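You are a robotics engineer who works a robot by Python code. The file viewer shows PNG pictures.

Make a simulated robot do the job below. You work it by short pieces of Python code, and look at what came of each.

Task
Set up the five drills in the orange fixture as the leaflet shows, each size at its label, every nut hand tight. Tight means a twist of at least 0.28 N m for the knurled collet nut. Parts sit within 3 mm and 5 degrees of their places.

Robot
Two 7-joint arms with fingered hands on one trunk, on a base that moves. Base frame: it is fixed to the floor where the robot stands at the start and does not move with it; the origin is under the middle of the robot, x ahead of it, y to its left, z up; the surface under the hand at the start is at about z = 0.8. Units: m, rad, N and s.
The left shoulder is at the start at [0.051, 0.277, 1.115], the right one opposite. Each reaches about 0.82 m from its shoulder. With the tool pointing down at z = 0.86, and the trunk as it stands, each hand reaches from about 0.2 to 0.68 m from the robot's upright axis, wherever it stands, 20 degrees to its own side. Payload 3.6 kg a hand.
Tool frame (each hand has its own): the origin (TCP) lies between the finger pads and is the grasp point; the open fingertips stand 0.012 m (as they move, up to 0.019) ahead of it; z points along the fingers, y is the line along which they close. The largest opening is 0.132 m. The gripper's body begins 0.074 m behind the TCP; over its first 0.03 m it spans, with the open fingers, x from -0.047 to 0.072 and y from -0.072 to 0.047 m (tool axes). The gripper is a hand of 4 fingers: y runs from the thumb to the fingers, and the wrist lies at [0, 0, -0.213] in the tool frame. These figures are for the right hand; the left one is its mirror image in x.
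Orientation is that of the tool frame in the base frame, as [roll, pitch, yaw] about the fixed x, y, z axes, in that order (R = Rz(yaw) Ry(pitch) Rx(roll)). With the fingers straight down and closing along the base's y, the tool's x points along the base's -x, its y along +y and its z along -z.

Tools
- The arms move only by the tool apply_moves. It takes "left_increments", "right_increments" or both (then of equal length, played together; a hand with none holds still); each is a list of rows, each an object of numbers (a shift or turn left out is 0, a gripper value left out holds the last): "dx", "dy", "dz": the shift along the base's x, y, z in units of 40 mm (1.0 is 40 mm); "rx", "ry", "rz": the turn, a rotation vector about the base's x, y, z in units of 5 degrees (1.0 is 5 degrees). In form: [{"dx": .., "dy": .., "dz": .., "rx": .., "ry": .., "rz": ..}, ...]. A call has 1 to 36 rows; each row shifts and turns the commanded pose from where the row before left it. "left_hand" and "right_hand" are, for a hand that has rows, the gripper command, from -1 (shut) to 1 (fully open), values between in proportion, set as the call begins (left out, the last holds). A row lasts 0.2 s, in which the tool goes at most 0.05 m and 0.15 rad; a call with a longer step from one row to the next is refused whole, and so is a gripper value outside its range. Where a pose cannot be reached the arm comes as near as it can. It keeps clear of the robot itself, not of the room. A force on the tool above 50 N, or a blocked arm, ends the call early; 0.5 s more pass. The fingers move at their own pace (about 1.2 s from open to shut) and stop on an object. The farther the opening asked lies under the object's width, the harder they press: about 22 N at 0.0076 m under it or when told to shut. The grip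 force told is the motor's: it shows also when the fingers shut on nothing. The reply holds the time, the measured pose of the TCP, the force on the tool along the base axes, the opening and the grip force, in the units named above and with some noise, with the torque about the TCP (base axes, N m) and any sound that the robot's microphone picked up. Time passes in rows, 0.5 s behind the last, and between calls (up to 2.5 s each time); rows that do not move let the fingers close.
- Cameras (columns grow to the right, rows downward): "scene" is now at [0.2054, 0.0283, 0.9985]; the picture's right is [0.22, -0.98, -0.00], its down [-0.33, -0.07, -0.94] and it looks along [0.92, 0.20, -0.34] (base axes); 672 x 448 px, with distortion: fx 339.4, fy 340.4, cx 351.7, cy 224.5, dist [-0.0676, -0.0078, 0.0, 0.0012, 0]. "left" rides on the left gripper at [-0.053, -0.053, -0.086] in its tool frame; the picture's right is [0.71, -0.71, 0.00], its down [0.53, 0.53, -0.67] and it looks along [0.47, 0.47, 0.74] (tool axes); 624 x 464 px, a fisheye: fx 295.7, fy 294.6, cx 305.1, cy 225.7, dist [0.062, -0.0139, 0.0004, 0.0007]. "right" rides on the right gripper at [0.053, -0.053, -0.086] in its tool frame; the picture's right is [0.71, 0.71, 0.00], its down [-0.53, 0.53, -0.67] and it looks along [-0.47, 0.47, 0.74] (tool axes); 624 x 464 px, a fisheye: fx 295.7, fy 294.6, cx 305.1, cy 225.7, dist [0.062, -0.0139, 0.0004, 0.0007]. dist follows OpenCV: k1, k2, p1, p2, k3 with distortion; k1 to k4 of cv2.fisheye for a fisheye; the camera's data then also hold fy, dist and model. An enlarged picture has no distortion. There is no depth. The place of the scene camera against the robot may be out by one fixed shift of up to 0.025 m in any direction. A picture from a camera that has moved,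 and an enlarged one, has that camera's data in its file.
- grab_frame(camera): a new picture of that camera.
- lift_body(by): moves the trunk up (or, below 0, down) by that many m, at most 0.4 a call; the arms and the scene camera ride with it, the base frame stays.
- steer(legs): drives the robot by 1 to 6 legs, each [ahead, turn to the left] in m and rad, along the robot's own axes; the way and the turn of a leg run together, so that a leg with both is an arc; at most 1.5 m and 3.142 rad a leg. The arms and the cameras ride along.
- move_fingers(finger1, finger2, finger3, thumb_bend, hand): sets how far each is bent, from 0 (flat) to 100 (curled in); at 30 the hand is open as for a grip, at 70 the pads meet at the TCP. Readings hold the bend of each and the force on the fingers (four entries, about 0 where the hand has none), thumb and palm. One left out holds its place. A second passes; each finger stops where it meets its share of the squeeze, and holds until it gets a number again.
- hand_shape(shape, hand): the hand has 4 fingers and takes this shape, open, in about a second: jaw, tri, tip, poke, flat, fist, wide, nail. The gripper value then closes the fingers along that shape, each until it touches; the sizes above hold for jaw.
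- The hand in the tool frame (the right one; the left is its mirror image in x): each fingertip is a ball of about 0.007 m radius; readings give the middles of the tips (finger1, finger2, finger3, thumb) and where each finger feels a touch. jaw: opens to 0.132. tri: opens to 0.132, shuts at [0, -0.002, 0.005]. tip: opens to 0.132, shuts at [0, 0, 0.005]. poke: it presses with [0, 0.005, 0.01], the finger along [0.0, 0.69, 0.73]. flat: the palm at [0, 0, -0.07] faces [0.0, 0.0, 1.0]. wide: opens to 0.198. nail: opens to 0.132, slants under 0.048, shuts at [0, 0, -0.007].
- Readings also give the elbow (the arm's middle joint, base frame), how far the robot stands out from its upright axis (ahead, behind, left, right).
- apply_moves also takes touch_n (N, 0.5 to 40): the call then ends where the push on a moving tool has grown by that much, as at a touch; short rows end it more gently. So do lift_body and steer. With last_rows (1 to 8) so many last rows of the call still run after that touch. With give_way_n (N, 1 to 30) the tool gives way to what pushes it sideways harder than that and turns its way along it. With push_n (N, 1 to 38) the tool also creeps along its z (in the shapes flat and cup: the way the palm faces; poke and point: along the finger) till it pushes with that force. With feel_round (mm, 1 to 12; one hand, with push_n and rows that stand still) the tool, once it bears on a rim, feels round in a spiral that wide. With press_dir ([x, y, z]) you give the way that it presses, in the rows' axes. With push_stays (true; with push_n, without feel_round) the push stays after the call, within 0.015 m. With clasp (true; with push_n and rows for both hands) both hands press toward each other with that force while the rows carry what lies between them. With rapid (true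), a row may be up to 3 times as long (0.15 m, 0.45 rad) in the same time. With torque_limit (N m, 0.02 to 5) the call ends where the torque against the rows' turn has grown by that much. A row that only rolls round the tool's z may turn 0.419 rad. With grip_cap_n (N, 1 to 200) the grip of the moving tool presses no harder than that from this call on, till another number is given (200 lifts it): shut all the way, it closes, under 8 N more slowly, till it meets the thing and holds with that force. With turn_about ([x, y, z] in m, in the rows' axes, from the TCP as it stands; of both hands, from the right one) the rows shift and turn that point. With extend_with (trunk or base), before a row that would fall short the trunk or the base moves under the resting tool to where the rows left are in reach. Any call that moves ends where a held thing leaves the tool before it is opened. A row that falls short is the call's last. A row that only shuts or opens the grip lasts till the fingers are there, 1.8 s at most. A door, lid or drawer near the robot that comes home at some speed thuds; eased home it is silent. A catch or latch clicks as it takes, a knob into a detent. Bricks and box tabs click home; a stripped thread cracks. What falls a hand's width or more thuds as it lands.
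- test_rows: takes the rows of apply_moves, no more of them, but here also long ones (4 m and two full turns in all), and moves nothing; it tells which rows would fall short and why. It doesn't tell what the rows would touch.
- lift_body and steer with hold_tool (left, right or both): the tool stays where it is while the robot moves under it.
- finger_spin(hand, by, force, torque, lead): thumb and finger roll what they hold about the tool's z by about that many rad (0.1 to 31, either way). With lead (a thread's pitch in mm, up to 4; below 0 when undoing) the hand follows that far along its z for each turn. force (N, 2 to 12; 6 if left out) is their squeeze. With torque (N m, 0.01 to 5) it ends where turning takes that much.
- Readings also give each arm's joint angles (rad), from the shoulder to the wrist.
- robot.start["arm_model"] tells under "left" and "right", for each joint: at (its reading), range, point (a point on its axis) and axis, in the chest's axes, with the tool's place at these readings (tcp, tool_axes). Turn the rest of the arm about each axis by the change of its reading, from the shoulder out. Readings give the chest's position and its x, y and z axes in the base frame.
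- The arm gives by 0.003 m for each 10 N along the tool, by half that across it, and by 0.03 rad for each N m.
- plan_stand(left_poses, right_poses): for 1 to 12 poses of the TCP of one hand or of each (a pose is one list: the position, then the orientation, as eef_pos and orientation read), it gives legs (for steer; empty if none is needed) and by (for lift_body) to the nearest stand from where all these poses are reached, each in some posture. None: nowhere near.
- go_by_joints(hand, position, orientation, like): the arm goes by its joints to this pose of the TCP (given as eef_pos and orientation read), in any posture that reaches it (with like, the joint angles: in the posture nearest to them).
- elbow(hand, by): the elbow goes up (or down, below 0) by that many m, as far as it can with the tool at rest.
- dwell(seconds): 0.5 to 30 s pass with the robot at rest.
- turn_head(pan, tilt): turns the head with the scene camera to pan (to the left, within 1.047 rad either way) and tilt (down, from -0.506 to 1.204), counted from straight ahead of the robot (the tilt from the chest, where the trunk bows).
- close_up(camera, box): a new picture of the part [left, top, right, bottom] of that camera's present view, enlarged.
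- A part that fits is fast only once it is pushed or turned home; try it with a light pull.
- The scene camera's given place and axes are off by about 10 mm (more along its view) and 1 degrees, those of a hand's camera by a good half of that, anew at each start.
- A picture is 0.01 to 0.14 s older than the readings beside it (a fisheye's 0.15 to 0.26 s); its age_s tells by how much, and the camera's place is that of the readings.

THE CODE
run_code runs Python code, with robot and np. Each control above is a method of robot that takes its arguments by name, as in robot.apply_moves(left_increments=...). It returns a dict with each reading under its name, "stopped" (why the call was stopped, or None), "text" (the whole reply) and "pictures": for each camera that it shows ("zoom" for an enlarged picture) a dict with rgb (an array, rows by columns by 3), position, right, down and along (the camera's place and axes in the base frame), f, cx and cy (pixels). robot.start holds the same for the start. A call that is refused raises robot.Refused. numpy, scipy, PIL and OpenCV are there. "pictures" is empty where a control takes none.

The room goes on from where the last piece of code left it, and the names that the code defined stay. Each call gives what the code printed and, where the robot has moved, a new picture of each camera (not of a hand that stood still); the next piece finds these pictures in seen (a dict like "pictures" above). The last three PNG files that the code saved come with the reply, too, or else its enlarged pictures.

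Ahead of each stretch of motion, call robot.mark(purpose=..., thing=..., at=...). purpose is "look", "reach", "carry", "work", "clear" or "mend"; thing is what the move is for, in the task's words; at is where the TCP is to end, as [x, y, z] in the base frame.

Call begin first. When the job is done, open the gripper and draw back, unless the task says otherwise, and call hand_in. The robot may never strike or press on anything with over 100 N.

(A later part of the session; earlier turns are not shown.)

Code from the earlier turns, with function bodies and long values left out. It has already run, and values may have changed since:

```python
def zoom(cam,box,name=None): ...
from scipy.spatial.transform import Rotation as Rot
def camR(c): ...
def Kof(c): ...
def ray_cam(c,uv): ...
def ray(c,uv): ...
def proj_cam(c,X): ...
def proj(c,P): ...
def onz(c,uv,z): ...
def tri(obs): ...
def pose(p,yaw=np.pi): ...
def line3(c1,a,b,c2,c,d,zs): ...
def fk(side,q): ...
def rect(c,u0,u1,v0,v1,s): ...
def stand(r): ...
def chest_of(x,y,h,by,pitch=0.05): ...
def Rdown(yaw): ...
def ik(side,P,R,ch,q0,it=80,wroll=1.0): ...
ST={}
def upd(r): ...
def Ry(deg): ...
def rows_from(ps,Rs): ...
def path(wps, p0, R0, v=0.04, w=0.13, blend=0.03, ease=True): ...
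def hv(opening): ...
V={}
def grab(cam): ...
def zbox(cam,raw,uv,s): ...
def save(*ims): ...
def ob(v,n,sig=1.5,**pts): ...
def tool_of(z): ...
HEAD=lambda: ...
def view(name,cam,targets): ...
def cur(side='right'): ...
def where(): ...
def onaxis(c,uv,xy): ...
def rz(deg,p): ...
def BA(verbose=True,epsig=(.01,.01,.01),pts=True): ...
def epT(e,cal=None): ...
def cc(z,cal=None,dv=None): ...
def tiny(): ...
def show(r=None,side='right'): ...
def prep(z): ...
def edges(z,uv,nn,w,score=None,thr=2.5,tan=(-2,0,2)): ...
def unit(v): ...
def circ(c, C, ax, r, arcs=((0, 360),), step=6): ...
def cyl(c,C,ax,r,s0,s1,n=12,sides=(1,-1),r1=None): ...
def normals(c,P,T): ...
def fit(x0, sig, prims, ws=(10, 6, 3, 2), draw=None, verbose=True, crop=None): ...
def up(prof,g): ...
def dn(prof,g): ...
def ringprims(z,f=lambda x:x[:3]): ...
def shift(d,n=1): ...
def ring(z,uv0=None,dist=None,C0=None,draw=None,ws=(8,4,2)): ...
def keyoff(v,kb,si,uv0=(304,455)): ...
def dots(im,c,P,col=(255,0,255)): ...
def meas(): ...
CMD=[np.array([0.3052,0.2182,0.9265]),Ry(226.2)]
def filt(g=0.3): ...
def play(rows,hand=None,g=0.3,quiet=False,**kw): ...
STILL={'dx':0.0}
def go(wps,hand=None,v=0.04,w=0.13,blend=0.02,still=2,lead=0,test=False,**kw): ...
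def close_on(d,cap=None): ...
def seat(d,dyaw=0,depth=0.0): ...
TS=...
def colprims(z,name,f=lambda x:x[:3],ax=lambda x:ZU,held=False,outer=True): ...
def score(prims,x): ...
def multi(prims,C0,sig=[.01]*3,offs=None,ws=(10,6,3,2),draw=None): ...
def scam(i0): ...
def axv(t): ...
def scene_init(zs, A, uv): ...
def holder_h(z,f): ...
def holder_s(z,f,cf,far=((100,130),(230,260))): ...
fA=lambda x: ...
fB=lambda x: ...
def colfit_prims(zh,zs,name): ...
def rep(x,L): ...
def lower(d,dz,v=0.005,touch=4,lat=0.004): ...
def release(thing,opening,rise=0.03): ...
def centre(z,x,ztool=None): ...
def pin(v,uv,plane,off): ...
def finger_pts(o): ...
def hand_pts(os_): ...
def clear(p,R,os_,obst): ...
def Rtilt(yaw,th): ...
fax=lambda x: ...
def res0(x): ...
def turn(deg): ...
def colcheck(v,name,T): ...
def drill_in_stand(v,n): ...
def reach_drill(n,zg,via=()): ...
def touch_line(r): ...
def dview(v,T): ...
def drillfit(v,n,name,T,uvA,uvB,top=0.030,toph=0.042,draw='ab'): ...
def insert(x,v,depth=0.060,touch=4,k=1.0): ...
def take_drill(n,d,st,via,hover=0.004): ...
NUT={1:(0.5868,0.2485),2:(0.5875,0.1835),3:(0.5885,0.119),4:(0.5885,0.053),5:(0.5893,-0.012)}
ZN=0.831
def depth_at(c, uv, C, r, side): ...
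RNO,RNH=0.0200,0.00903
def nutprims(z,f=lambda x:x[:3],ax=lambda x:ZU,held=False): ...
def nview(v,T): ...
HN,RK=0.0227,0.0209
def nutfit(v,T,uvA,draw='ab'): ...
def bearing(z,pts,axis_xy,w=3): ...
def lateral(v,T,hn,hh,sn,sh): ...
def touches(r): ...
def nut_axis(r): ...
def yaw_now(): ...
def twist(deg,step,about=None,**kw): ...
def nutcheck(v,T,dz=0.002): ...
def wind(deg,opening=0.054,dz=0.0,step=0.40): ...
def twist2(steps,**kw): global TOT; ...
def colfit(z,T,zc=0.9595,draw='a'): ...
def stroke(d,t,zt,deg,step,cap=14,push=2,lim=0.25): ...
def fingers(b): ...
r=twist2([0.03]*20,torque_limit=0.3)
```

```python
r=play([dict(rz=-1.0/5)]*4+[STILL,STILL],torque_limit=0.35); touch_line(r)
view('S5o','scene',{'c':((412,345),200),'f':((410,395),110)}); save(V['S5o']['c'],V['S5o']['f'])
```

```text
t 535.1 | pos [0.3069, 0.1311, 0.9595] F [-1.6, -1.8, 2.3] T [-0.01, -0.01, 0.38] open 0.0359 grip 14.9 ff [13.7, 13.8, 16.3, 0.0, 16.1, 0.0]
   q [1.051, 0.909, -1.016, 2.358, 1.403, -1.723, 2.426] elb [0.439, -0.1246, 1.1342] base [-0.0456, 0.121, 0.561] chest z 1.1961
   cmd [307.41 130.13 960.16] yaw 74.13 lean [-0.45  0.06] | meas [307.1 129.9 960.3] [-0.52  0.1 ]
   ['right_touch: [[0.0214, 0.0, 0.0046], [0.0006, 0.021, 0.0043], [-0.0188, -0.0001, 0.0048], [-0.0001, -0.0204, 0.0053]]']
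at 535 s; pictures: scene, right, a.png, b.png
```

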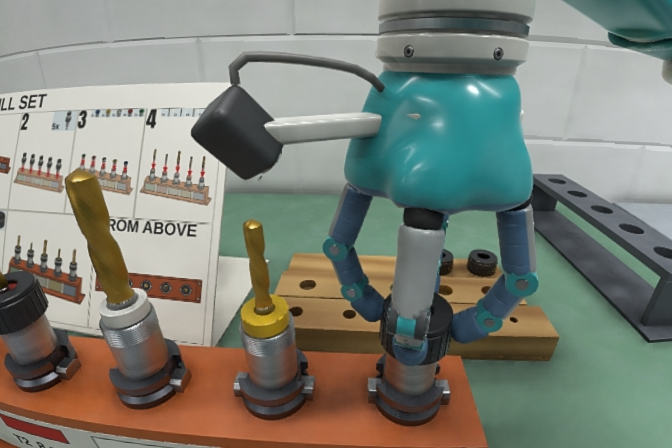

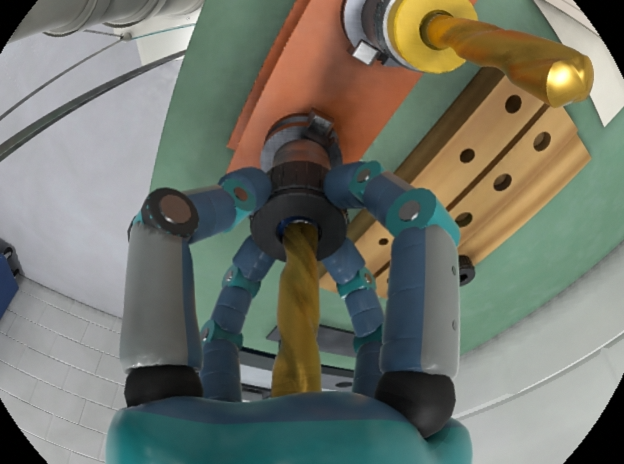

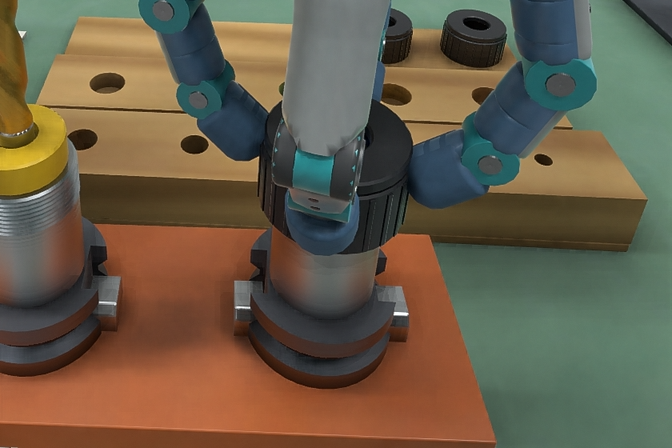

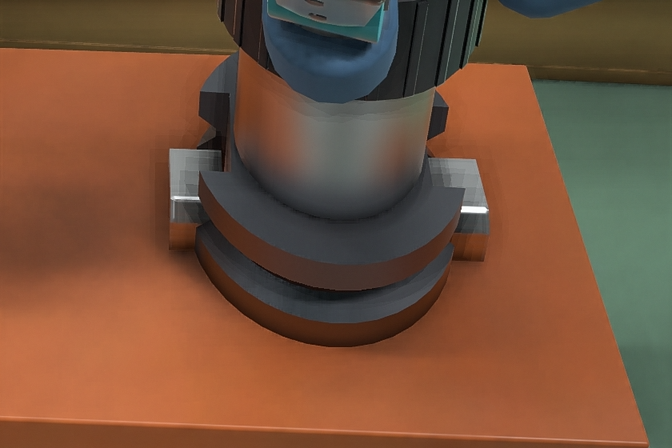

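```python
r=play([dict(rz=-1.0/5)]*2+[STILL,STILL],torque_limit=0.25)
assert ST['right_ft_torque'][2]>0.38
p=CMD[0].copy()+[0.001,0.0005,0]
robot.mark(purpose='clear',thing='collet nut on T5',at=[p[0],p[1],1.062])
r=go([((p[0],p[1],1.060),Ry(110))],hand=hv(0.062),lead=2,v=0.03,blend=0.006,still=0,quiet=True); show(r)
assert not r['stopped']
N=NUT[4]+np.array([0.0015,0.0015]); robot.mark(purpose='reach',thing='collet nut for T3',at=[N[0],N[1],0.833])
r=go([((0.33,0.127,1.068),Ry(122)),((0.41,0.105,1.055),Ry(160)),((0.575,0.058,0.91),Ry(218)),((N[0],N[1],0.85),Ry(226))],v=0.04,blend=0.02,still=2)
view('Rn4','right',{'c':((*N[:2],ZN),130)}); z=V['Rn4']['c']
x=multi(nutprims(z),[N[0],N[1],ZN-0.0005],sig=[.005]*3,draw='a.png'); print(x*1000); d=centre(z,x,ztool=0.0018)
```

```text
t 536.4 | pos [0.3069, 0.1311, 0.9597] F [-1.6, -1.7, -0.7] T [-0.01, 0.01, 0.41] open 0.0354 grip 14.8 ff [13.8, 13.8, 16.2, 0.1, 15.8, 0.1]
   q [1.051, 0.908, -1.014, 2.358, 1.405, -1.726, 2.463] elb [0.4442, -0.1248, 1.1371] base [-0.0456, 0.121, 0.561] chest z 1.196
   cmd [307.23 130.07 960.34] yaw 72.21 lean [-0.46  0.05] | meas [306.8 129.9 960.7] [-0.48 -0.01]
t 539.5 | pos [0.3089, 0.1325, 1.0581] F [0.1, 1.1, 0.8] T [0.02, -0.01, -0.03] open 0.0619 grip 0.1 ff [0.0, 0.0, 0.0, 0.0, 0.0, 0.1]
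   q [1.326, 0.988, -0.93, 2.347, 1.745, -1.745, 1.864] elb [0.451, -0.1165, 1.2179] base [-0.0456, 0.121, 0.561] chest z 1.196
t 543.5 | pos [0.5903, 0.0551, 0.8498] F [0.3, -0.2, 0.1] T [-0.04, 0.0, 0.0] open 0.0619 grip 0.1 ff [0.1, 0.1, 0.0, 0.1, 0.0, 0.0]
   q [0.925, 1.045, -1.058, 1.391, 1.37, -1.372, -1.3] elb [0.4329, -0.1755, 1.13] base [-0.0456, 0.121, 0.561] chest z 1.1961
   cmd [590.    54.5  849.96] yaw 225.9 lean [-0.13 -0.1 ] | meas [590.   54.5 849.9] [-0.43 -0.33]
   fit: n 97 of 98 med 0.18 inl 0.91
[588.9503  54.9237 828.971 ]
corr [ -0.4212  -0.8015 -18.1551]
at 544 s; pictures: scene, right, a.png
```

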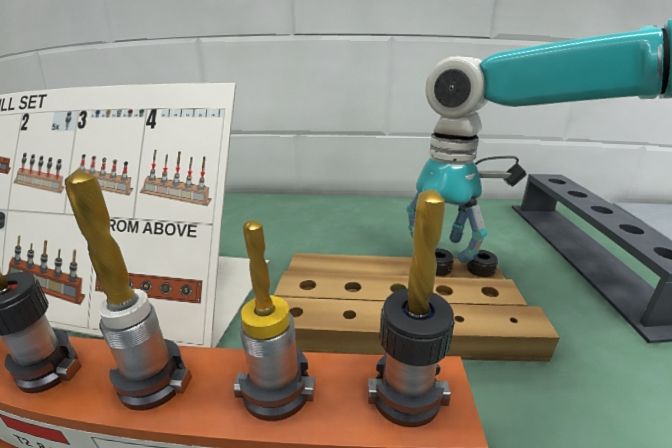

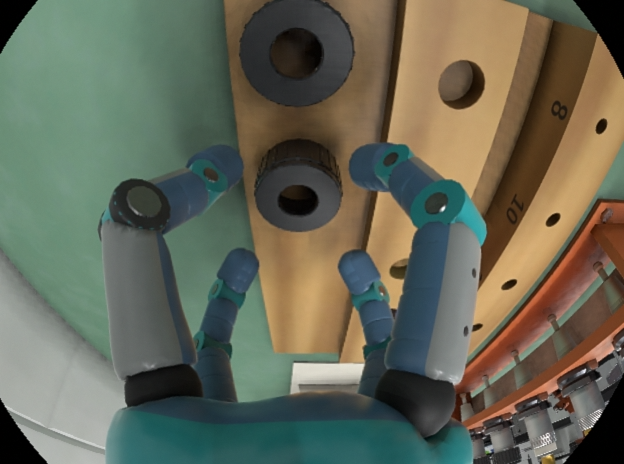

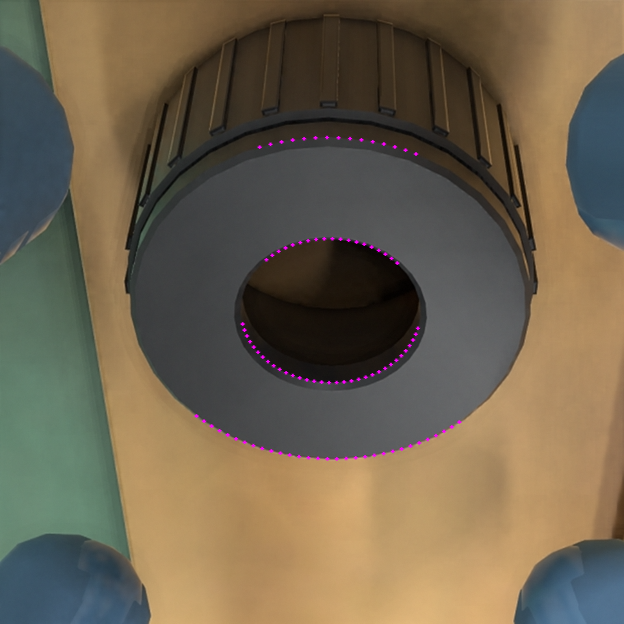

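```python
filt(0.3); p=CMD[0]+d
r=go([((p[0],p[1],CMD[0][2]-0.006),Ry(226)),(p,None)],v=0.012,blend=0.003,still=1,quiet=True)
r=close_on(np.zeros(3),cap=16); touch_line(r); print(nut_axis(r)*1000)
view('Rn4b','right',{'c':((300,205),150)}); z=V['Rn4b']['c']; p,R=tool_of(z)
x=multi(nutprims(z,held=True),p,sig=[.005]*3,draw='a.png'); print('tool',R.T@(x[:3]-p)*1000)
```

```text
t 546.0 | pos [0.5897, 0.054, 0.8317] F [0.5, -0.6, 0.4] T [0.02, -0.03, 0.0] open 0.0353 grip 10.6 ff [8.9, 8.3, 9.3, 0.0, 9.3, 0.0]
   q [0.899, 1.03, -1.063, 1.375, 1.349, -1.332, -1.307] elb [0.4299, -0.1742, 1.1189] base [-0.0456, 0.1211, 0.561] chest z 1.196
   cmd [589.38  53.77 831.75] yaw 225.86 lean [-0.05  0.11] | meas [589.3  53.8 831.7] [-0.09  0.21]
   tips [[0.0259, 0.0004, 0.0043], [0.0004, 0.0247, 0.0052], [-0.023, 0.0002, 0.0054], [0.0001, -0.0229, 0.0052]]
   ['right_touch: [[0.0214, 0.0002, 0.0052], [0.0, 0.0211, 0.0043], [-0.0192, 0.0003, 0.0051], [-0.0001, -0.0191, 0.0052]]']
[1.1057 0.993 ]
   fit: n 82 of 82 med 0.23 inl 0.98
tool [-0.3864  2.453   1.9741]
at 546 s; pictures: scene, right, a.png
```

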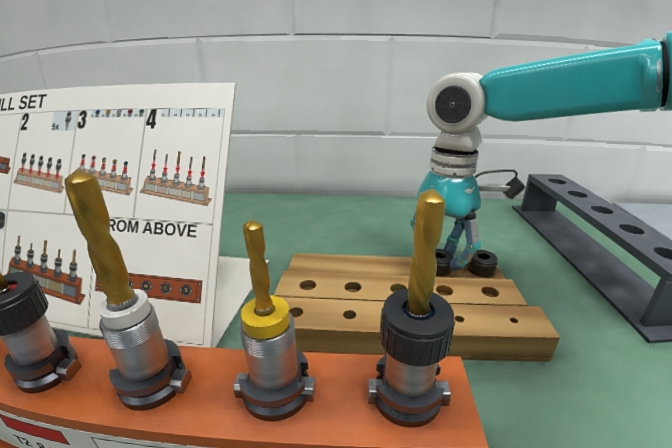

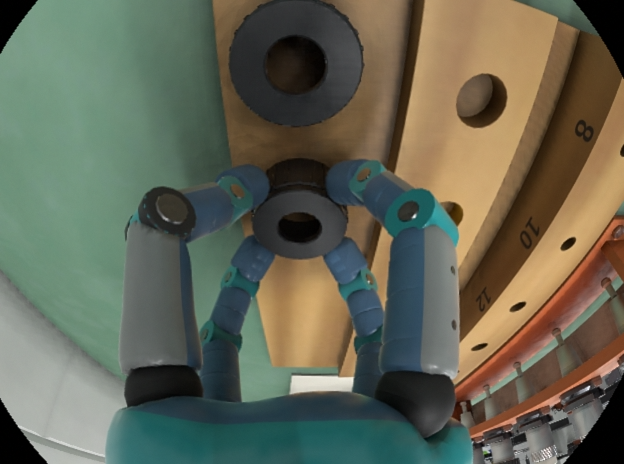

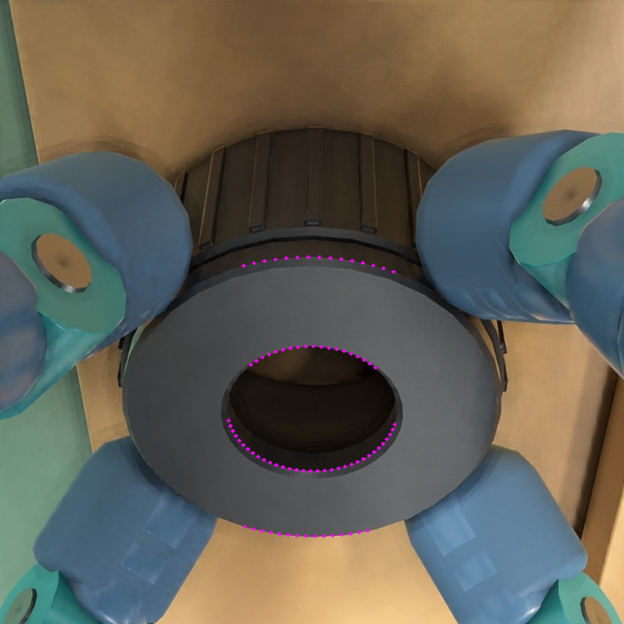

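```python
p=CMD[0].copy(); T=TS[3]+[0.0005,0.0003]
robot.mark(purpose='carry',thing='collet nut for T3',at=[T[0],T[1],0.969])
W=[((p[0],p[1],0.865),None),((0.56,0.08,0.93),Ry(238)),((0.41,0.235,1.078),Ry(280)),((T[0],T[1],1.086),Ry(299)),((T[0],T[1],1.075),Ry(300))]
go(W,v=0.04,blend=0.015,test=True)
r=go(W,hand=-1,lead=1,v=0.04,blend=0.015,still=2); touch_line(r); print(nut_axis(r)*1000, ST["right joints allow a turn about the tool's z of"])
view('Rt3a','right',{'c':((300,175),190)}); view('St3a','scene',{'c':((*T,1.047),130)}); save(V['Rt3a']['c'],V['St3a']['c'])
```

```text
16 rows: every row is in reach
t 549.9 | pos [0.3052, 0.3096, 1.0742] F [-0.4, -0.1, -1.0] T [0.0, 0.0, 0.0] open 0.0359 grip 16.0 ff [13.4, 13.3, 13.7, 0.0, 13.2, 0.1]
   q [1.614, 0.527, -1.143, 1.719, 1.679, -1.691, -1.571] elb [0.4234, 0.0469, 1.2503] base [-0.0456, 0.1211, 0.561] chest z 1.196
   cmd [ 304.17  309.76 1074.91] yaw 299.93 lean [0.03 0.1 ] | meas [ 304.8  309.  1074.7] [0.1  0.33]
   ['right_touch: [[0.0209, 0.0, 0.0048], [0.0, 0.0216, 0.0049], [-0.0192, 0.0, 0.0064], [-0.0001, -0.0191, 0.006]]']
[0.8425 1.2548] [5.236, -1.396]
at 550 s; pictures: scene, right, a.png, b.png
```

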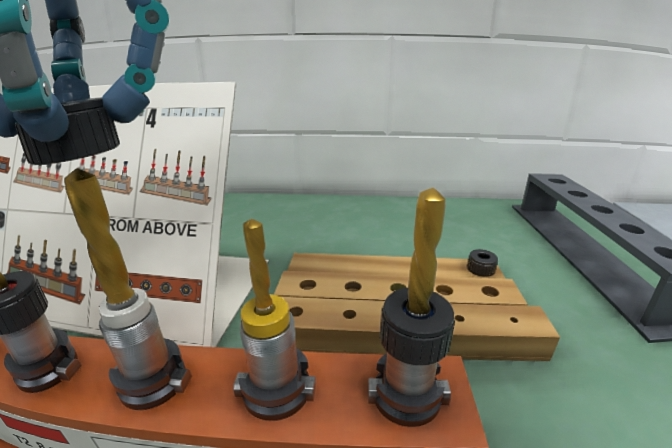

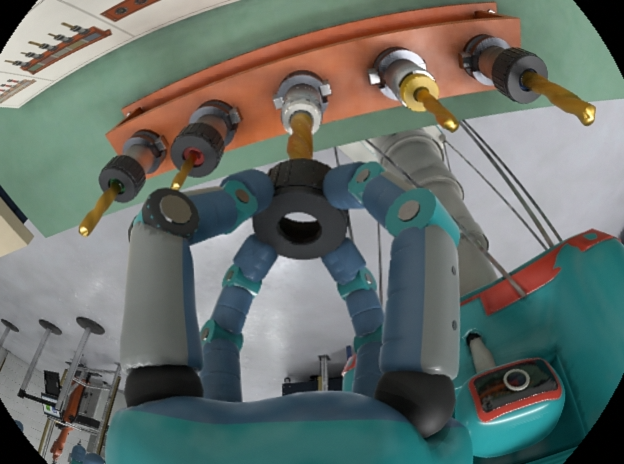

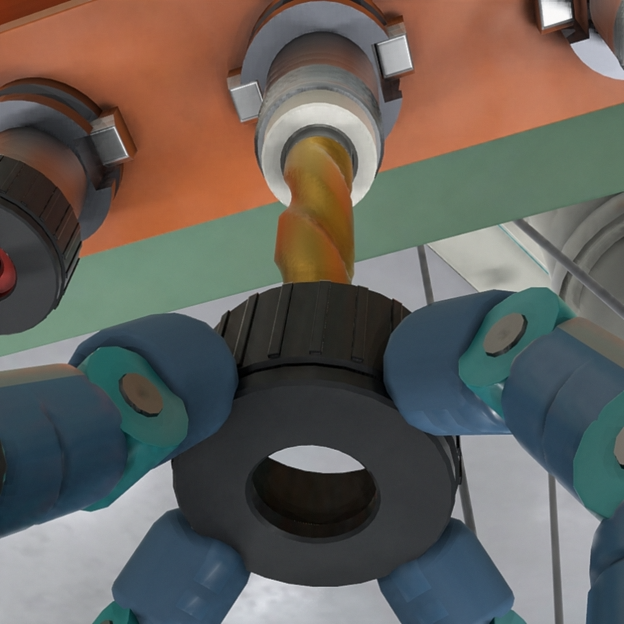

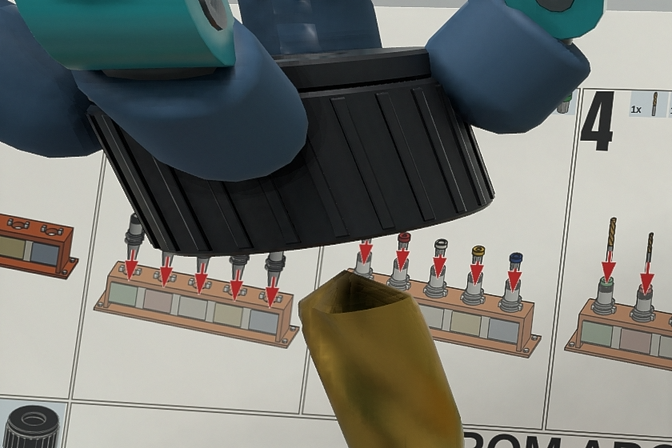

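```python
print(RNO,RNH,RK,HN)
def axv(x): return unit(np.array([x[3],x[4],1.0]))
def nut5(z,draw=None,s=None):
    p,R=tool_of(z); x0=multi(nutprims(z,held=True),p,sig=[.005]*3)
    pr=nutprims(z,ax=axv,held=True)+[(z,lambda x,c:circ(c,x[:3]-axv(x)*0.0222,axv(x),0.0203,arcs=((-30,31),),step=2))]
    x=fit(list(x0)+[0,0],[.003]*3+[.1,.1],pr,ws=(6,3,2),draw=draw); print('  nut',np.round(x[:3]*1000,1),'tilt world deg',np.round(np.degrees(x[3:5]),1),'tool',np.round(R.T@(x[:3]-p)*1000,1),'tilt tool',np.round(np.degrees((R.T@axv(x))[:2]),1)); return x
view('Rt3a2','right',{'c':((300,205),130)})
x5=nut5(V['Rt5a']['c']); x2=nut5(V['Rt2a']['c']); xb=nut5(V['Rn4b']['c']); xn=nut5(V['Rt3a']['c']); xn=nut5(V['Rt3a2']['c'],draw='a')
z=V['Rt3a']['c']; p,R=tool_of(z); xn=nut5(z)
xc=colfit(z,xn[:2],draw='b'); print('collet',xc*1000,'need',(xc[:2]-xn[:2])*1000)
s=V['St3a']['c']; bn,wn=bearing(s,[(146,232),(491,186)],T); bt,wt=bearing(s,[(303,325),(418,310)],T)
u=unit(T-cc(s)['position'][:2]); print('scene: tip-nut lateral',(bt-bn)*1000,'along',np.round([-u[1],u[0]],2),'widths',wn*1000,wt*1000)
```

```text
0.02 0.00903 0.0209 0.0227
   fit: n 71 of 82 med 0.14 inl 1.0
   fit: n 101 of 113 med 0.36 inl 0.93
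  nut [ 309.6  131.8 1071. ] tilt world deg [-1.8 -0.1] tool [ 0.   0.7 -1.4] tilt tool [-1.5  1.2]
   fit: n 51 of 82 med 0.52 inl 0.75
   fit: n 75 of 113 med 0.84 inl 0.57
  nut [ 305.2  401.8 1045.2] tilt world deg [-4.9 -0.9] tool [ 2.1 -1.6 -6. ] tilt tool [-4.7  2.4]
   fit: n 82 of 82 med 0.23 inl 0.98
   fit: n 113 of 113 med 0.4 inl 0.79
  nut [587.4  54.  830.6] tilt world deg [0.3 1.4] tool [0.8 1.3 0.2] tilt tool [-1.3  1. ]
   fit: n 73 of 82 med 0.58 inl 0.7
   fit: n 104 of 113 med 0.33 inl 0.9
  nut [ 303.6  307.1 1074.2] tilt world deg [-0.9  3.9] tool [0.7 1.4 0. ] tilt tool [-4.1 -1.4]
   fit: n 75 of 82 med 0.8 inl 0.57
   fit: n 77 of 113 med 0.18 inl 0.99
  nut [ 301.5  307.6 1072. ] tilt world deg [0.7 3.1] tool [-0.8  2.8  2.2] tilt tool [-2.6 -2.4]
   fit: n 73 of 82 med 0.58 inl 0.7
   fit: n 104 of 113 med 0.33 inl 0.9
  nut [ 303.6  307.1 1074.2] tilt world deg [-0.9  3.9] tool [0.7 1.4 0. ] tilt tool [-4.1 -1.4]
   fit: n 55 of 55 med 0.07 inl 1.0
collet [304.3223 308.2393  13.621 ] need [0.75   1.1744]
scene: tip-nut lateral 1.35425139279364 along [-0.7   0.71] widths 41.3413237566739 14.73103995884939
at 550 s; pictures: a.png, b.png
```

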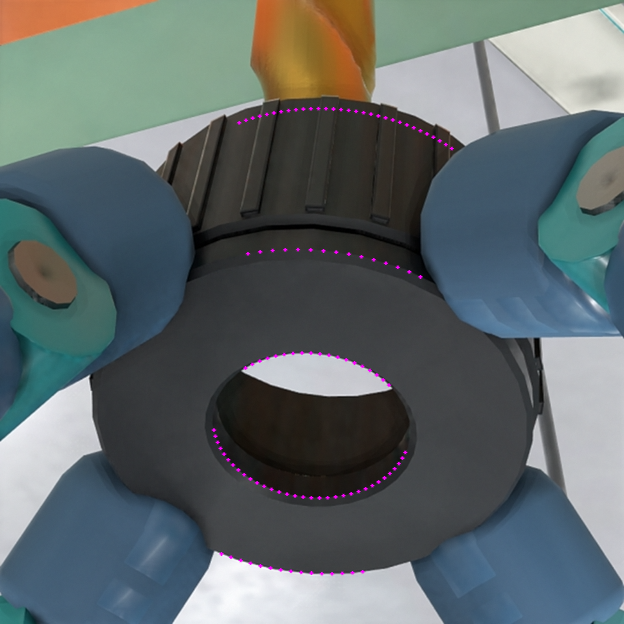

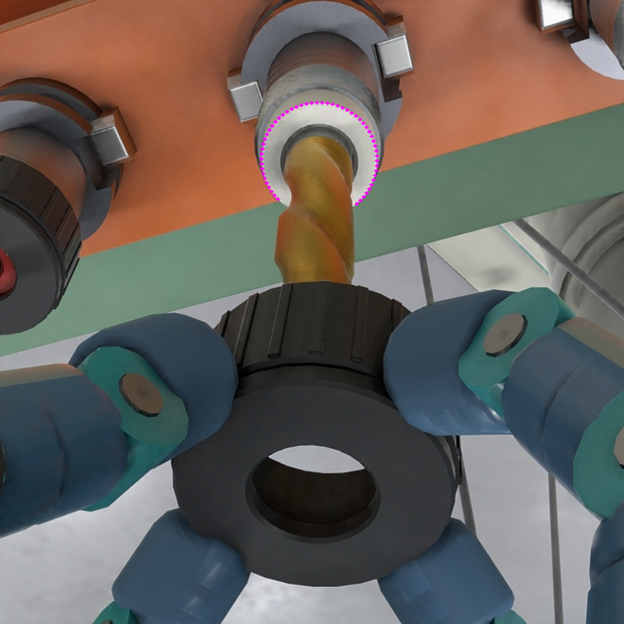

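```python
z=V['Rt3a']['c']; c=cc(z); s=V['St3a']['c']; cs=cc(s)
def brg(c,uv,xy):
    d=ray(c,uv)[0]; w=np.array(xy)-c['position'][:2]; return np.angle(complex(d[0],d[1])/complex(*w))*np.linalg.norm(w)
Tn=xn[:2]
uh=unit(Tn-c['position'][:2]); nh=np.array([-uh[1],uh[0]])
hole=(brg(c,(247,492),Tn)+brg(c,(381,500),Tn))/2; rim=(brg(c,(173,480),Tn)+brg(c,(455,492),Tn))/2
dr=(brg(c,(275,255),Tn)+brg(c,(355,262),Tn))/2; print('hand: hole',hole*1000,'rim',rim*1000,'drill',dr*1000,'w',(brg(c,(275,255),Tn)-brg(c,(355,262),Tn))*1000,'collet',(xc[:2]-Tn)@nh*1000,'n',nh)
us=unit(T-cs['position'][:2]); ns=np.array([-us[1],us[0]])
tip=brg(cs,(349,271),T); sh=(brg(cs,(299,303),T)+brg(cs,(411,296),T))/2
bot=(brg(cs,(153,246),T)+brg(cs,(494,195),T))/2; top=(brg(cs,(89,110),T)+brg(cs,(464,105),T))/2
print('scene: tip',tip*1000,'shoulder',sh*1000,'nut bottom',bot*1000,'nut upper',top*1000,'n',ns)
tiny()
```

```text
hand: hole 0.22736247016462516 rim 0.21406728609438436 drill -1.1825450106948363 w -15.720981390158567 collet -1.3456295824829814 n [-0.3007 -0.9537]
scene: tip -0.19994474848539712 shoulder 0.1902301477498215 nut bottom -1.0659185913421219 nut upper -0.871573826211492 n [-0.7026  0.7116]
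at 550 s; pictures: t.png
```

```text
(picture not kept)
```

```python
p=CMD[0]+[0.0003,0.0014,0]; Rt=Rot.from_rotvec(np.radians([2.9,-1.5,0])).as_matrix()@CMD[1]
r=go([((p[0],p[1],1.064),Rt),((p[0],p[1],1.028),None)],v=0.005,blend=0.002,still=2,touch_n=2.5); touch_line(r)
view('Rt3b','right',{'c':((300,200),150)}); view('St3b','scene',{'c':((*T,1.025),130)}); save(V['Rt3b']['c'],V['St3b']['c'])
```

```text
t 553.0 | pos [0.3049, 0.3118, 1.0268] F [-0.3, 0.5, -1.7] T [-0.01, 0.0, 0.02] open 0.0366 grip 15.1 ff [13.5, 13.9, 13.7, 0.1, 14.3, 0.1]
   q [1.532, 0.525, -1.197, 1.777, 1.559, -1.606, -1.546] elb [0.4232, 0.0386, 1.2211] base [-0.0456, 0.1211, 0.561] chest z 1.196
   cmd [ 304.73  311.27 1027.95] yaw 299.91 lean [1.44 2.91] | meas [ 305.3  311.5 1027.8] [1.23 2.71]
   ['right_touch: [[0.021, 0.0001, 0.0053], [-0.0004, 0.0217, 0.005], [-0.0192, 0.0005, 0.0058], [0.0002, -0.0192, 0.0047]]']
at 553 s; pictures: scene, right, a.png, b.png
```

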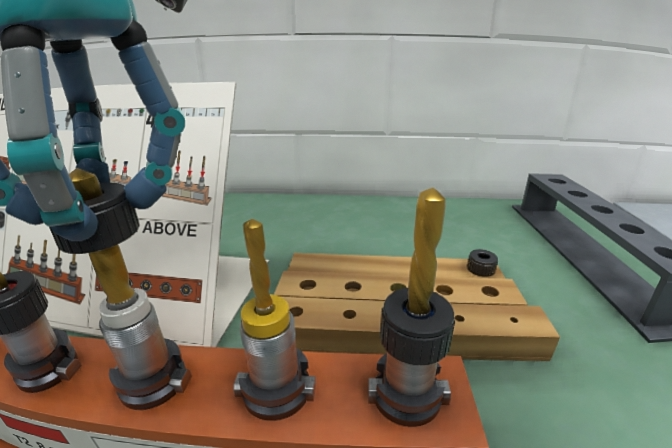

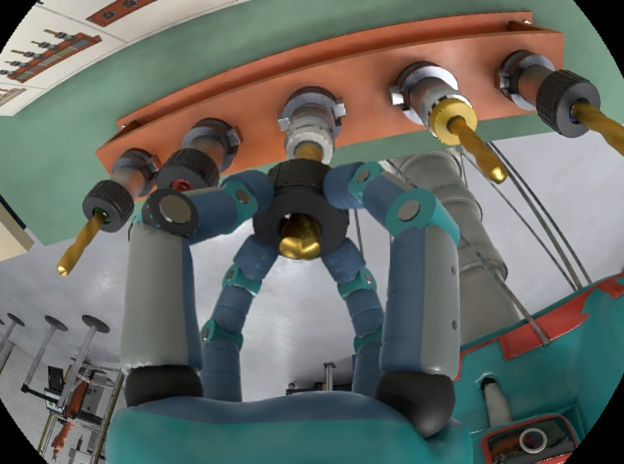

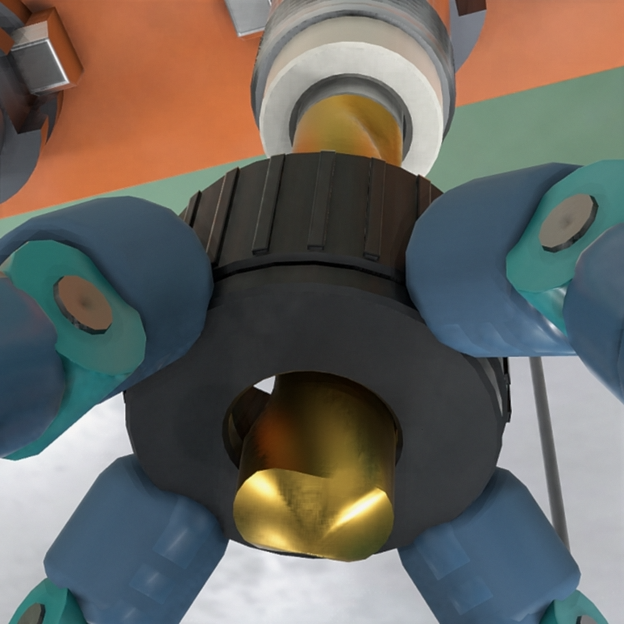

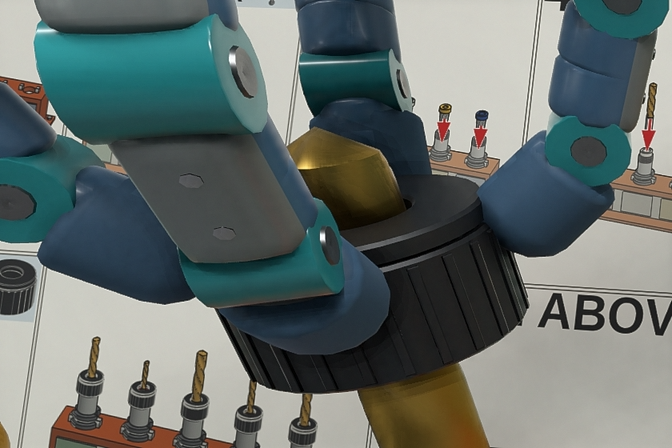

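```python
p=CMD[0]+[-0.0002,-0.0005,0]
r=go([((p[0],p[1],0.9875),None)],v=0.007,still=2,touch_n=3); touch_line(r)
nview('t3c',TS[3])
```

```text
t 556.4 | pos [0.3043, 0.3113, 0.9873] F [-0.7, -0.5, -0.5] T [0.02, -0.04, 0.01] open 0.0365 grip 16.1 ff [13.4, 14.7, 13.7, 0.1, 14.1, 0.1]
   q [1.47, 0.504, -1.248, 1.778, 1.48, -1.555, -1.545] elb [0.423, 0.0387, 1.1999] base [-0.0456, 0.1211, 0.561] chest z 1.196
   cmd [304.69 310.74 987.75] yaw 299.86 lean [1.38 2.85] | meas [305.1 310.6 988.3] [1.25 2.69]
   ['right_touch: [[0.0209, 0.0, 0.005], [0.0, 0.0207, 0.0053], [-0.019, 0.0, 0.0064], [0.0001, -0.0189, 0.0051]]']
at 556 s; pictures: scene, right, a.png, b.png
```

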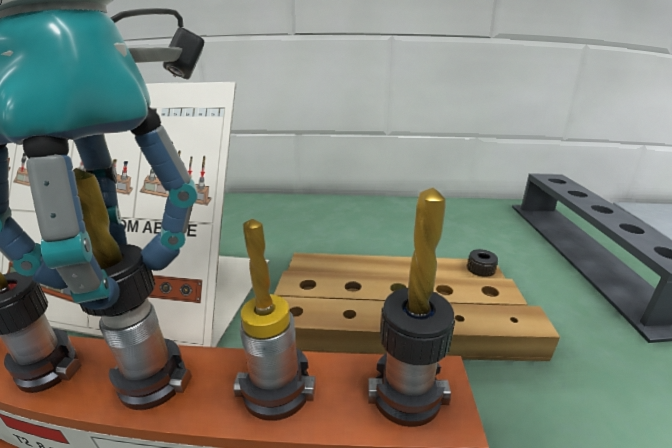

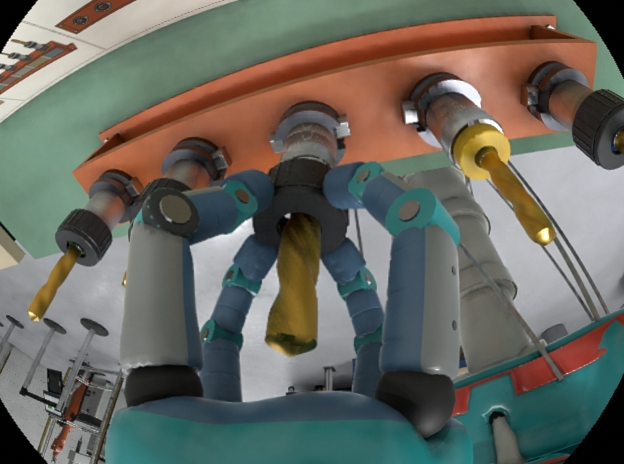

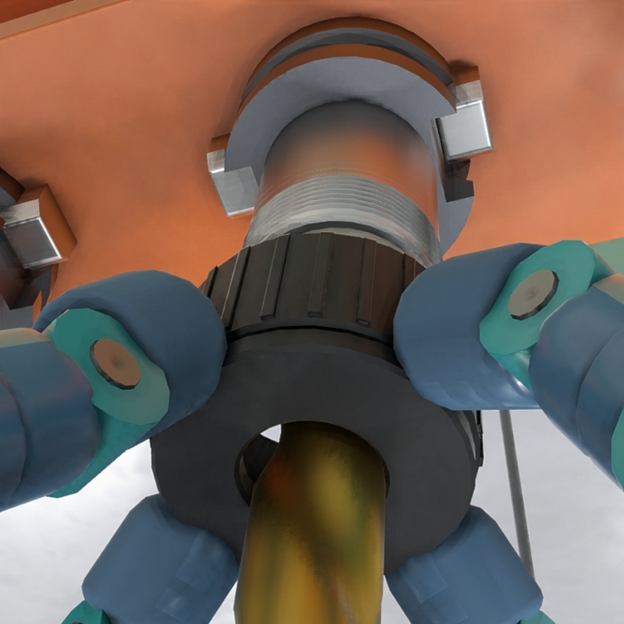

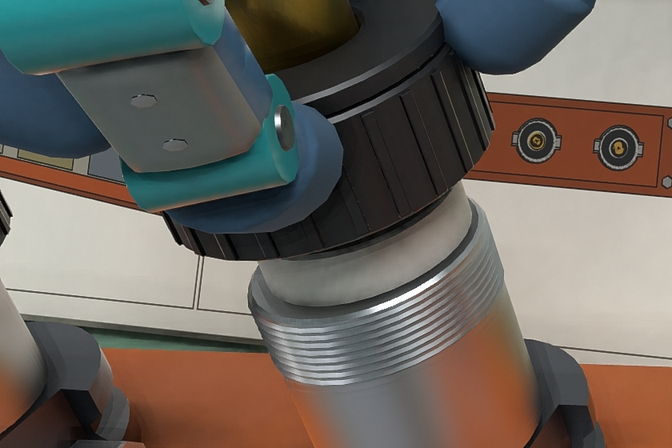

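```python
d=lateral('t3c',TS[3],[(152,462),(478,475)],[(247,240),(440,245)],[(178,240),(493,125)],[(249,305),(503,262)])
```

```text
lateral 0.76 widths 40.0 32.3 dir [-0.94  0.35]
  lateral 0.23 widths 40.1 31.3 dir [0.71 0.7 ]
  need [-0.8282 -0.4989]
at 556 s; pictures: none, as the robot has not moved
```

```python
r=lower(np.array([-0.0007,-0.0005]),-0.023,v=0.005,touch=3.5); touch_line(r)
nview('t3d',TS[3])
```

```text
t 558.2 | pos [0.3033, 0.3105, 0.9689] F [-1.8, -1.0, 0.8] T [0.04, 0.05, -0.01] open 0.0365 grip 16.1 ff [13.1, 14.9, 14.5, 0.0, 14.0, 0.0]
   q [1.44, 0.496, -1.272, 1.777, 1.445, -1.531, -1.545] elb [0.4228, 0.0387, 1.1873] base [-0.0456, 0.121, 0.561] chest z 1.196
   >> ["stopped in row 6 (right hand): the force on the tool changed by as much as was asked; the commanded pose now lies on the row's line, as far along as the tool got"]
   cmd [303.78 310.24 970.  ] yaw 299.82 lean [1.32 2.83] | meas [303.3 310.3 970. ] [1.16 2.78]
   ['right_touch: [[0.0214, -0.0005, 0.0048], [0.0007, 0.0216, 0.0052], [-0.0188, 0.0001, 0.0051], [-0.0005, -0.0179, 0.0049]]']
at 558 s; pictures: scene, right, a.png, b.png
```

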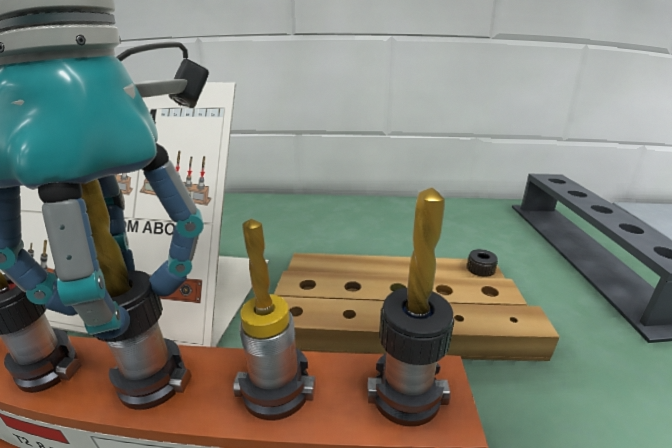

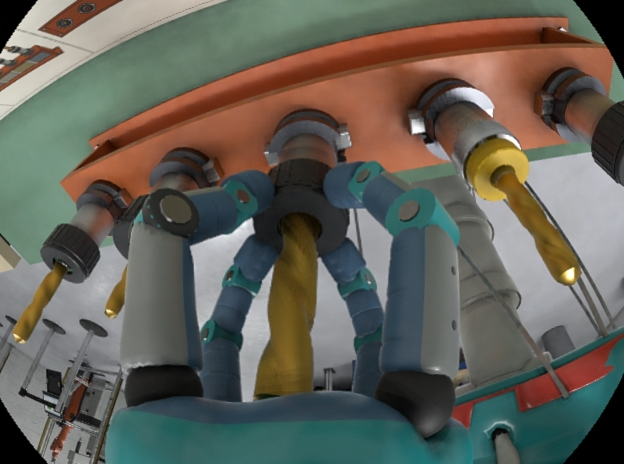

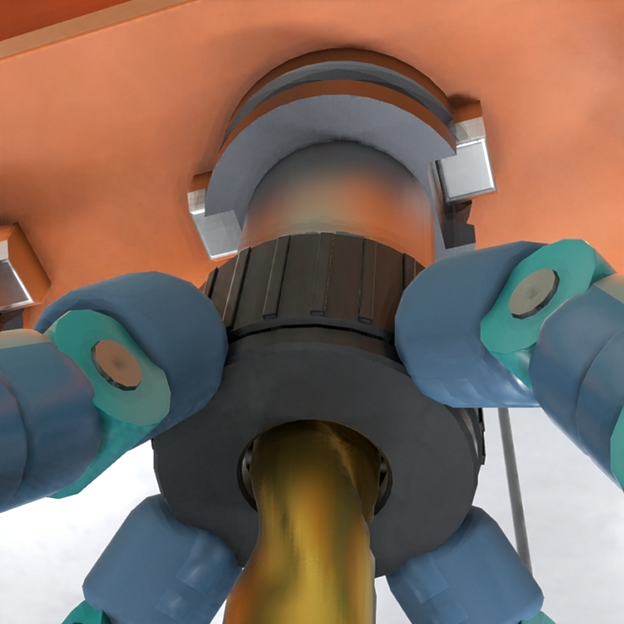

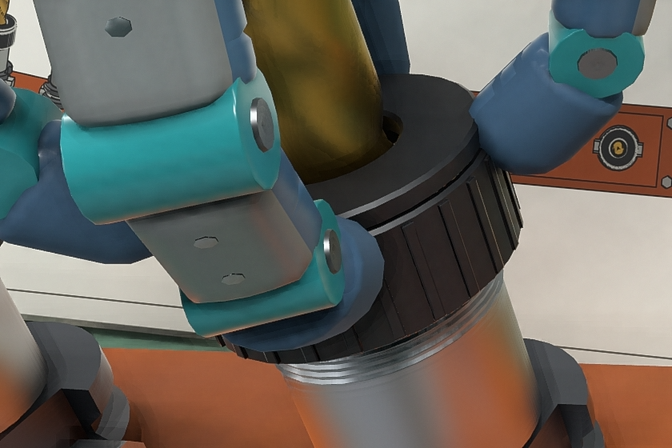

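```python
robot.mark(purpose='work',thing='collet nut on T3',at=[0.3033,0.3092,0.967])
p=CMD[0]+[-0.0003,-0.0011,0.0]
r=go([(p,Ry(1))],hand=hv(0.054),lead=2,w=0.14,still=1); 
r=upd(robot.elbow(hand='right',by=round(1.262-ST['right_elbow'][2],3))); show(r); filt(0.4)
d,t=nutcheck('t3e',TS[3],dz=-0.002)
```

```text
t 561.6 | pos [0.3048, 0.3106, 0.9685] F [-0.2, 0.6, -0.5] T [-0.01, -0.01, 0.03] open 0.055 grip 0.0 ff [0.0, 0.0, 0.0, 0.0, 0.1, 0.1]
   q [1.464, 0.485, -1.295, 1.733, 1.501, -1.536, -2.644] elb [0.4226, 0.0442, 1.1927] base [-0.0456, 0.1211, 0.561] chest z 1.196
   cmd [303.83 309.5  969.72] yaw 1.11 lean [-0.01  0.07] | meas [304.6 310.3 969.1] [-0.03  0.23]
t 562.6 | pos [0.3045, 0.3096, 0.9674] F [-0.8, 0.3, 0.8] T [-0.02, -0.02, 0.0] open 0.055 grip 0.1 ff [0.1, 0.0, 0.0, 0.0, 0.1, 0.0]
   q [1.684, 0.518, -1.559, 1.735, 1.684, -1.285, -2.648] elb [0.4153, 0.0539, 1.2634] base [-0.0456, 0.1211, 0.561] chest z 1.1976
   fit: n 46 of 98 med 0.23 inl 0.98
[303.5366 307.4273 966.4332] tool [-1.6924  2.0381  2.2123]
corr [-0.5808 -0.5506 -0.0035]
at 563 s; pictures: scene, right, a.png, b.png
```

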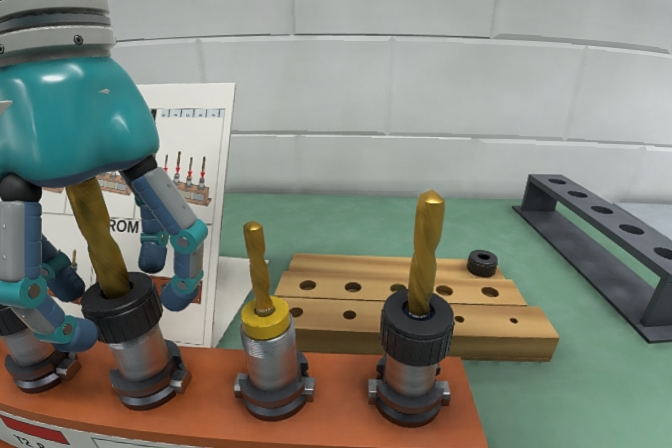

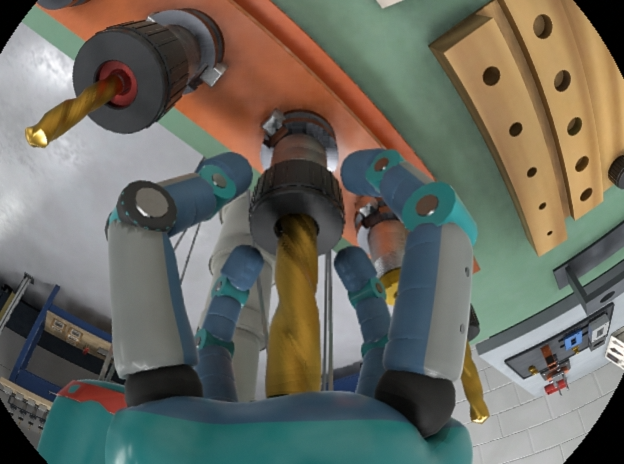

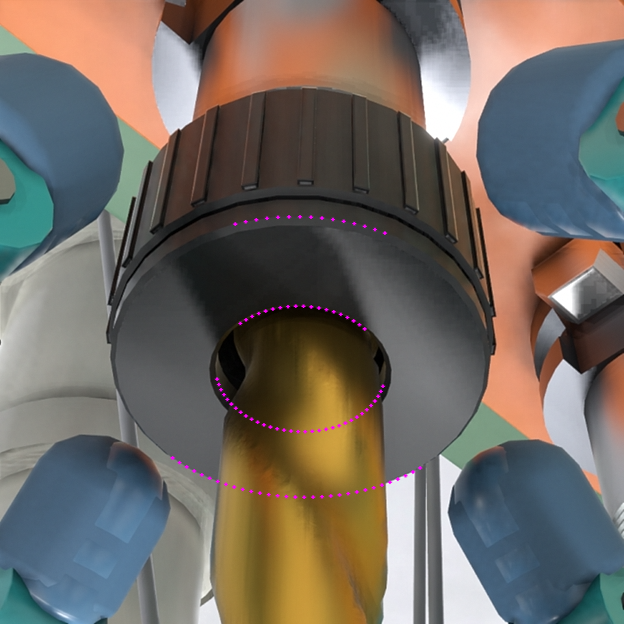

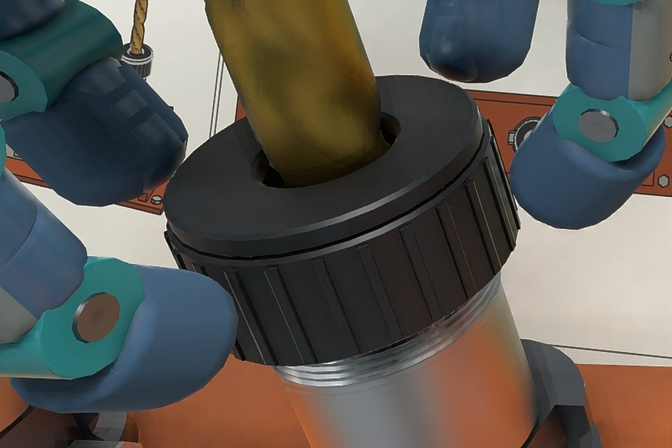

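```python
r=play(shift([-0.0005,-0.0005,-0.001])+shift([0,0,-0.006],9),touch_n=2); touch_line(r)
d,t=nutcheck('t3f',TS[3],dz=0.002)
```

```text
t 564.5 | pos [0.3038, 0.31, 0.9656] F [0.0, 0.2, 1.9] T [0.0, 0.02, 0.01] open 0.055 grip 0.2 ff [0.0, 0.1, 0.1, 0.0, 0.0, 2.5]
   q [1.679, 0.515, -1.56, 1.735, 1.676, -1.283, -2.644] elb [0.4204, 0.0528, 1.257] base [-0.0456, 0.1211, 0.561] chest z 1.1977
   >> ["stopped in row 7 (right hand): the force on the tool changed by as much as was asked; the commanded pose now lies on the row's line, as far along as the tool got"]
   cmd [303.64 309.21 966.73] yaw 1.15 lean [0.   0.21] | meas [303.4 309.7 966.7] [-0.    0.34]
   []
   fit: n 51 of 98 med 0.26 inl 0.94
[301.7161 307.5601 967.9533] tool [-1.3511  1.7481 -1.1081]
corr [-0.2459 -0.2533 -0.0016]
at 564 s; pictures: scene, a.png, b.png
```

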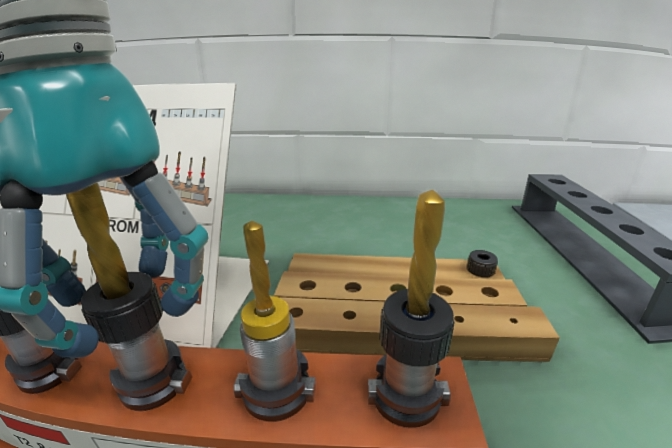

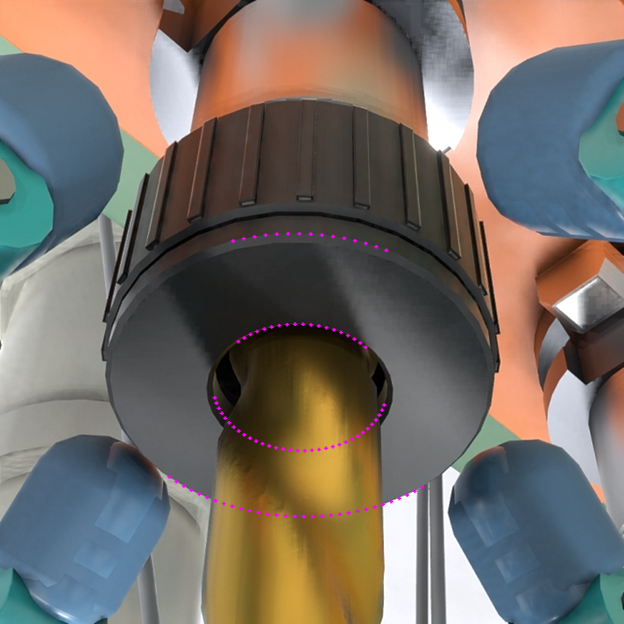

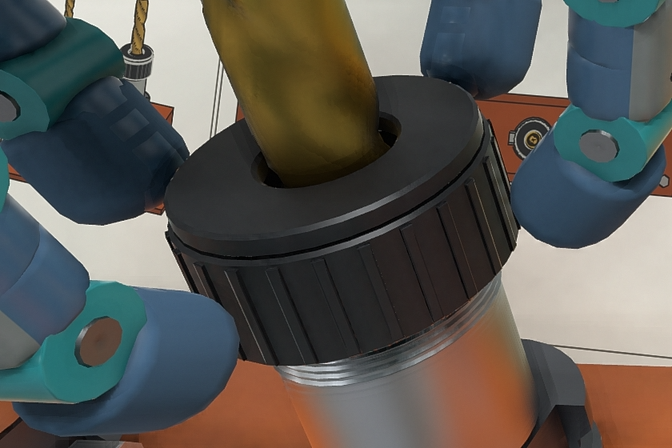

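```python
TOT=0; ZP=0.9668
r=stroke(d,t,t[2]+0.0020,302,0.2,cap=14,push=3); touch_line(r)
nview('t3g',TS[3])
```

```text
t 565.9 | pos [0.3036, 0.3099, 0.9669] F [0.7, -0.9, 0.7] T [-0.01, -0.01, -0.01] open 0.0379 grip 10.1 ff [6.6, 5.4, 5.8, 0.0, 5.9, 0.4]
   q [1.681, 0.517, -1.559, 1.738, 1.679, -1.285, -2.642] elb [0.4149, 0.0527, 1.259] base [-0.0456, 0.1211, 0.561] chest z 1.1976
   cmd [303.52 309.19 968.2 ] yaw 1.15 lean [0.01 0.23] | meas [303.7 309.6 967. ] [0.03 0.27]
   tips [[0.0237, -0.0005, 0.0053], [0.0007, 0.024, 0.0048], [-0.0253, -0.0005, 0.0044], [-0.0001, -0.0253, 0.0049]]
   axis [-0.4895 -0.4579]
t 571.8 | pos [0.3044, 0.3093, 0.9654] F [-0.2, 1.5, 2.7] T [0.03, 0.0, 0.02] open 0.0369 grip 14.3 ff [14.3, 11.3, 12.0, 0.0, 13.3, 4.3]
   q [1.728, 0.513, -1.62, 1.731, 1.723, -1.227, 2.621] elb [0.4088, 0.0551, 1.2715] base [-0.0456, 0.1211, 0.561] chest z 1.1977
   turned -302.0 TOT 302 yaw 58.8 dz -0.94 meas [303.8 309.8 966. ]
   ['right_touch: [[0.0207, -0.0004, 0.0054], [-0.0004, 0.02, 0.0054], [-0.0196, -0.0002, 0.0048], [-0.0006, -0.0195, 0.0052]]']
at 572 s; pictures: scene, right, a.png, b.png
```

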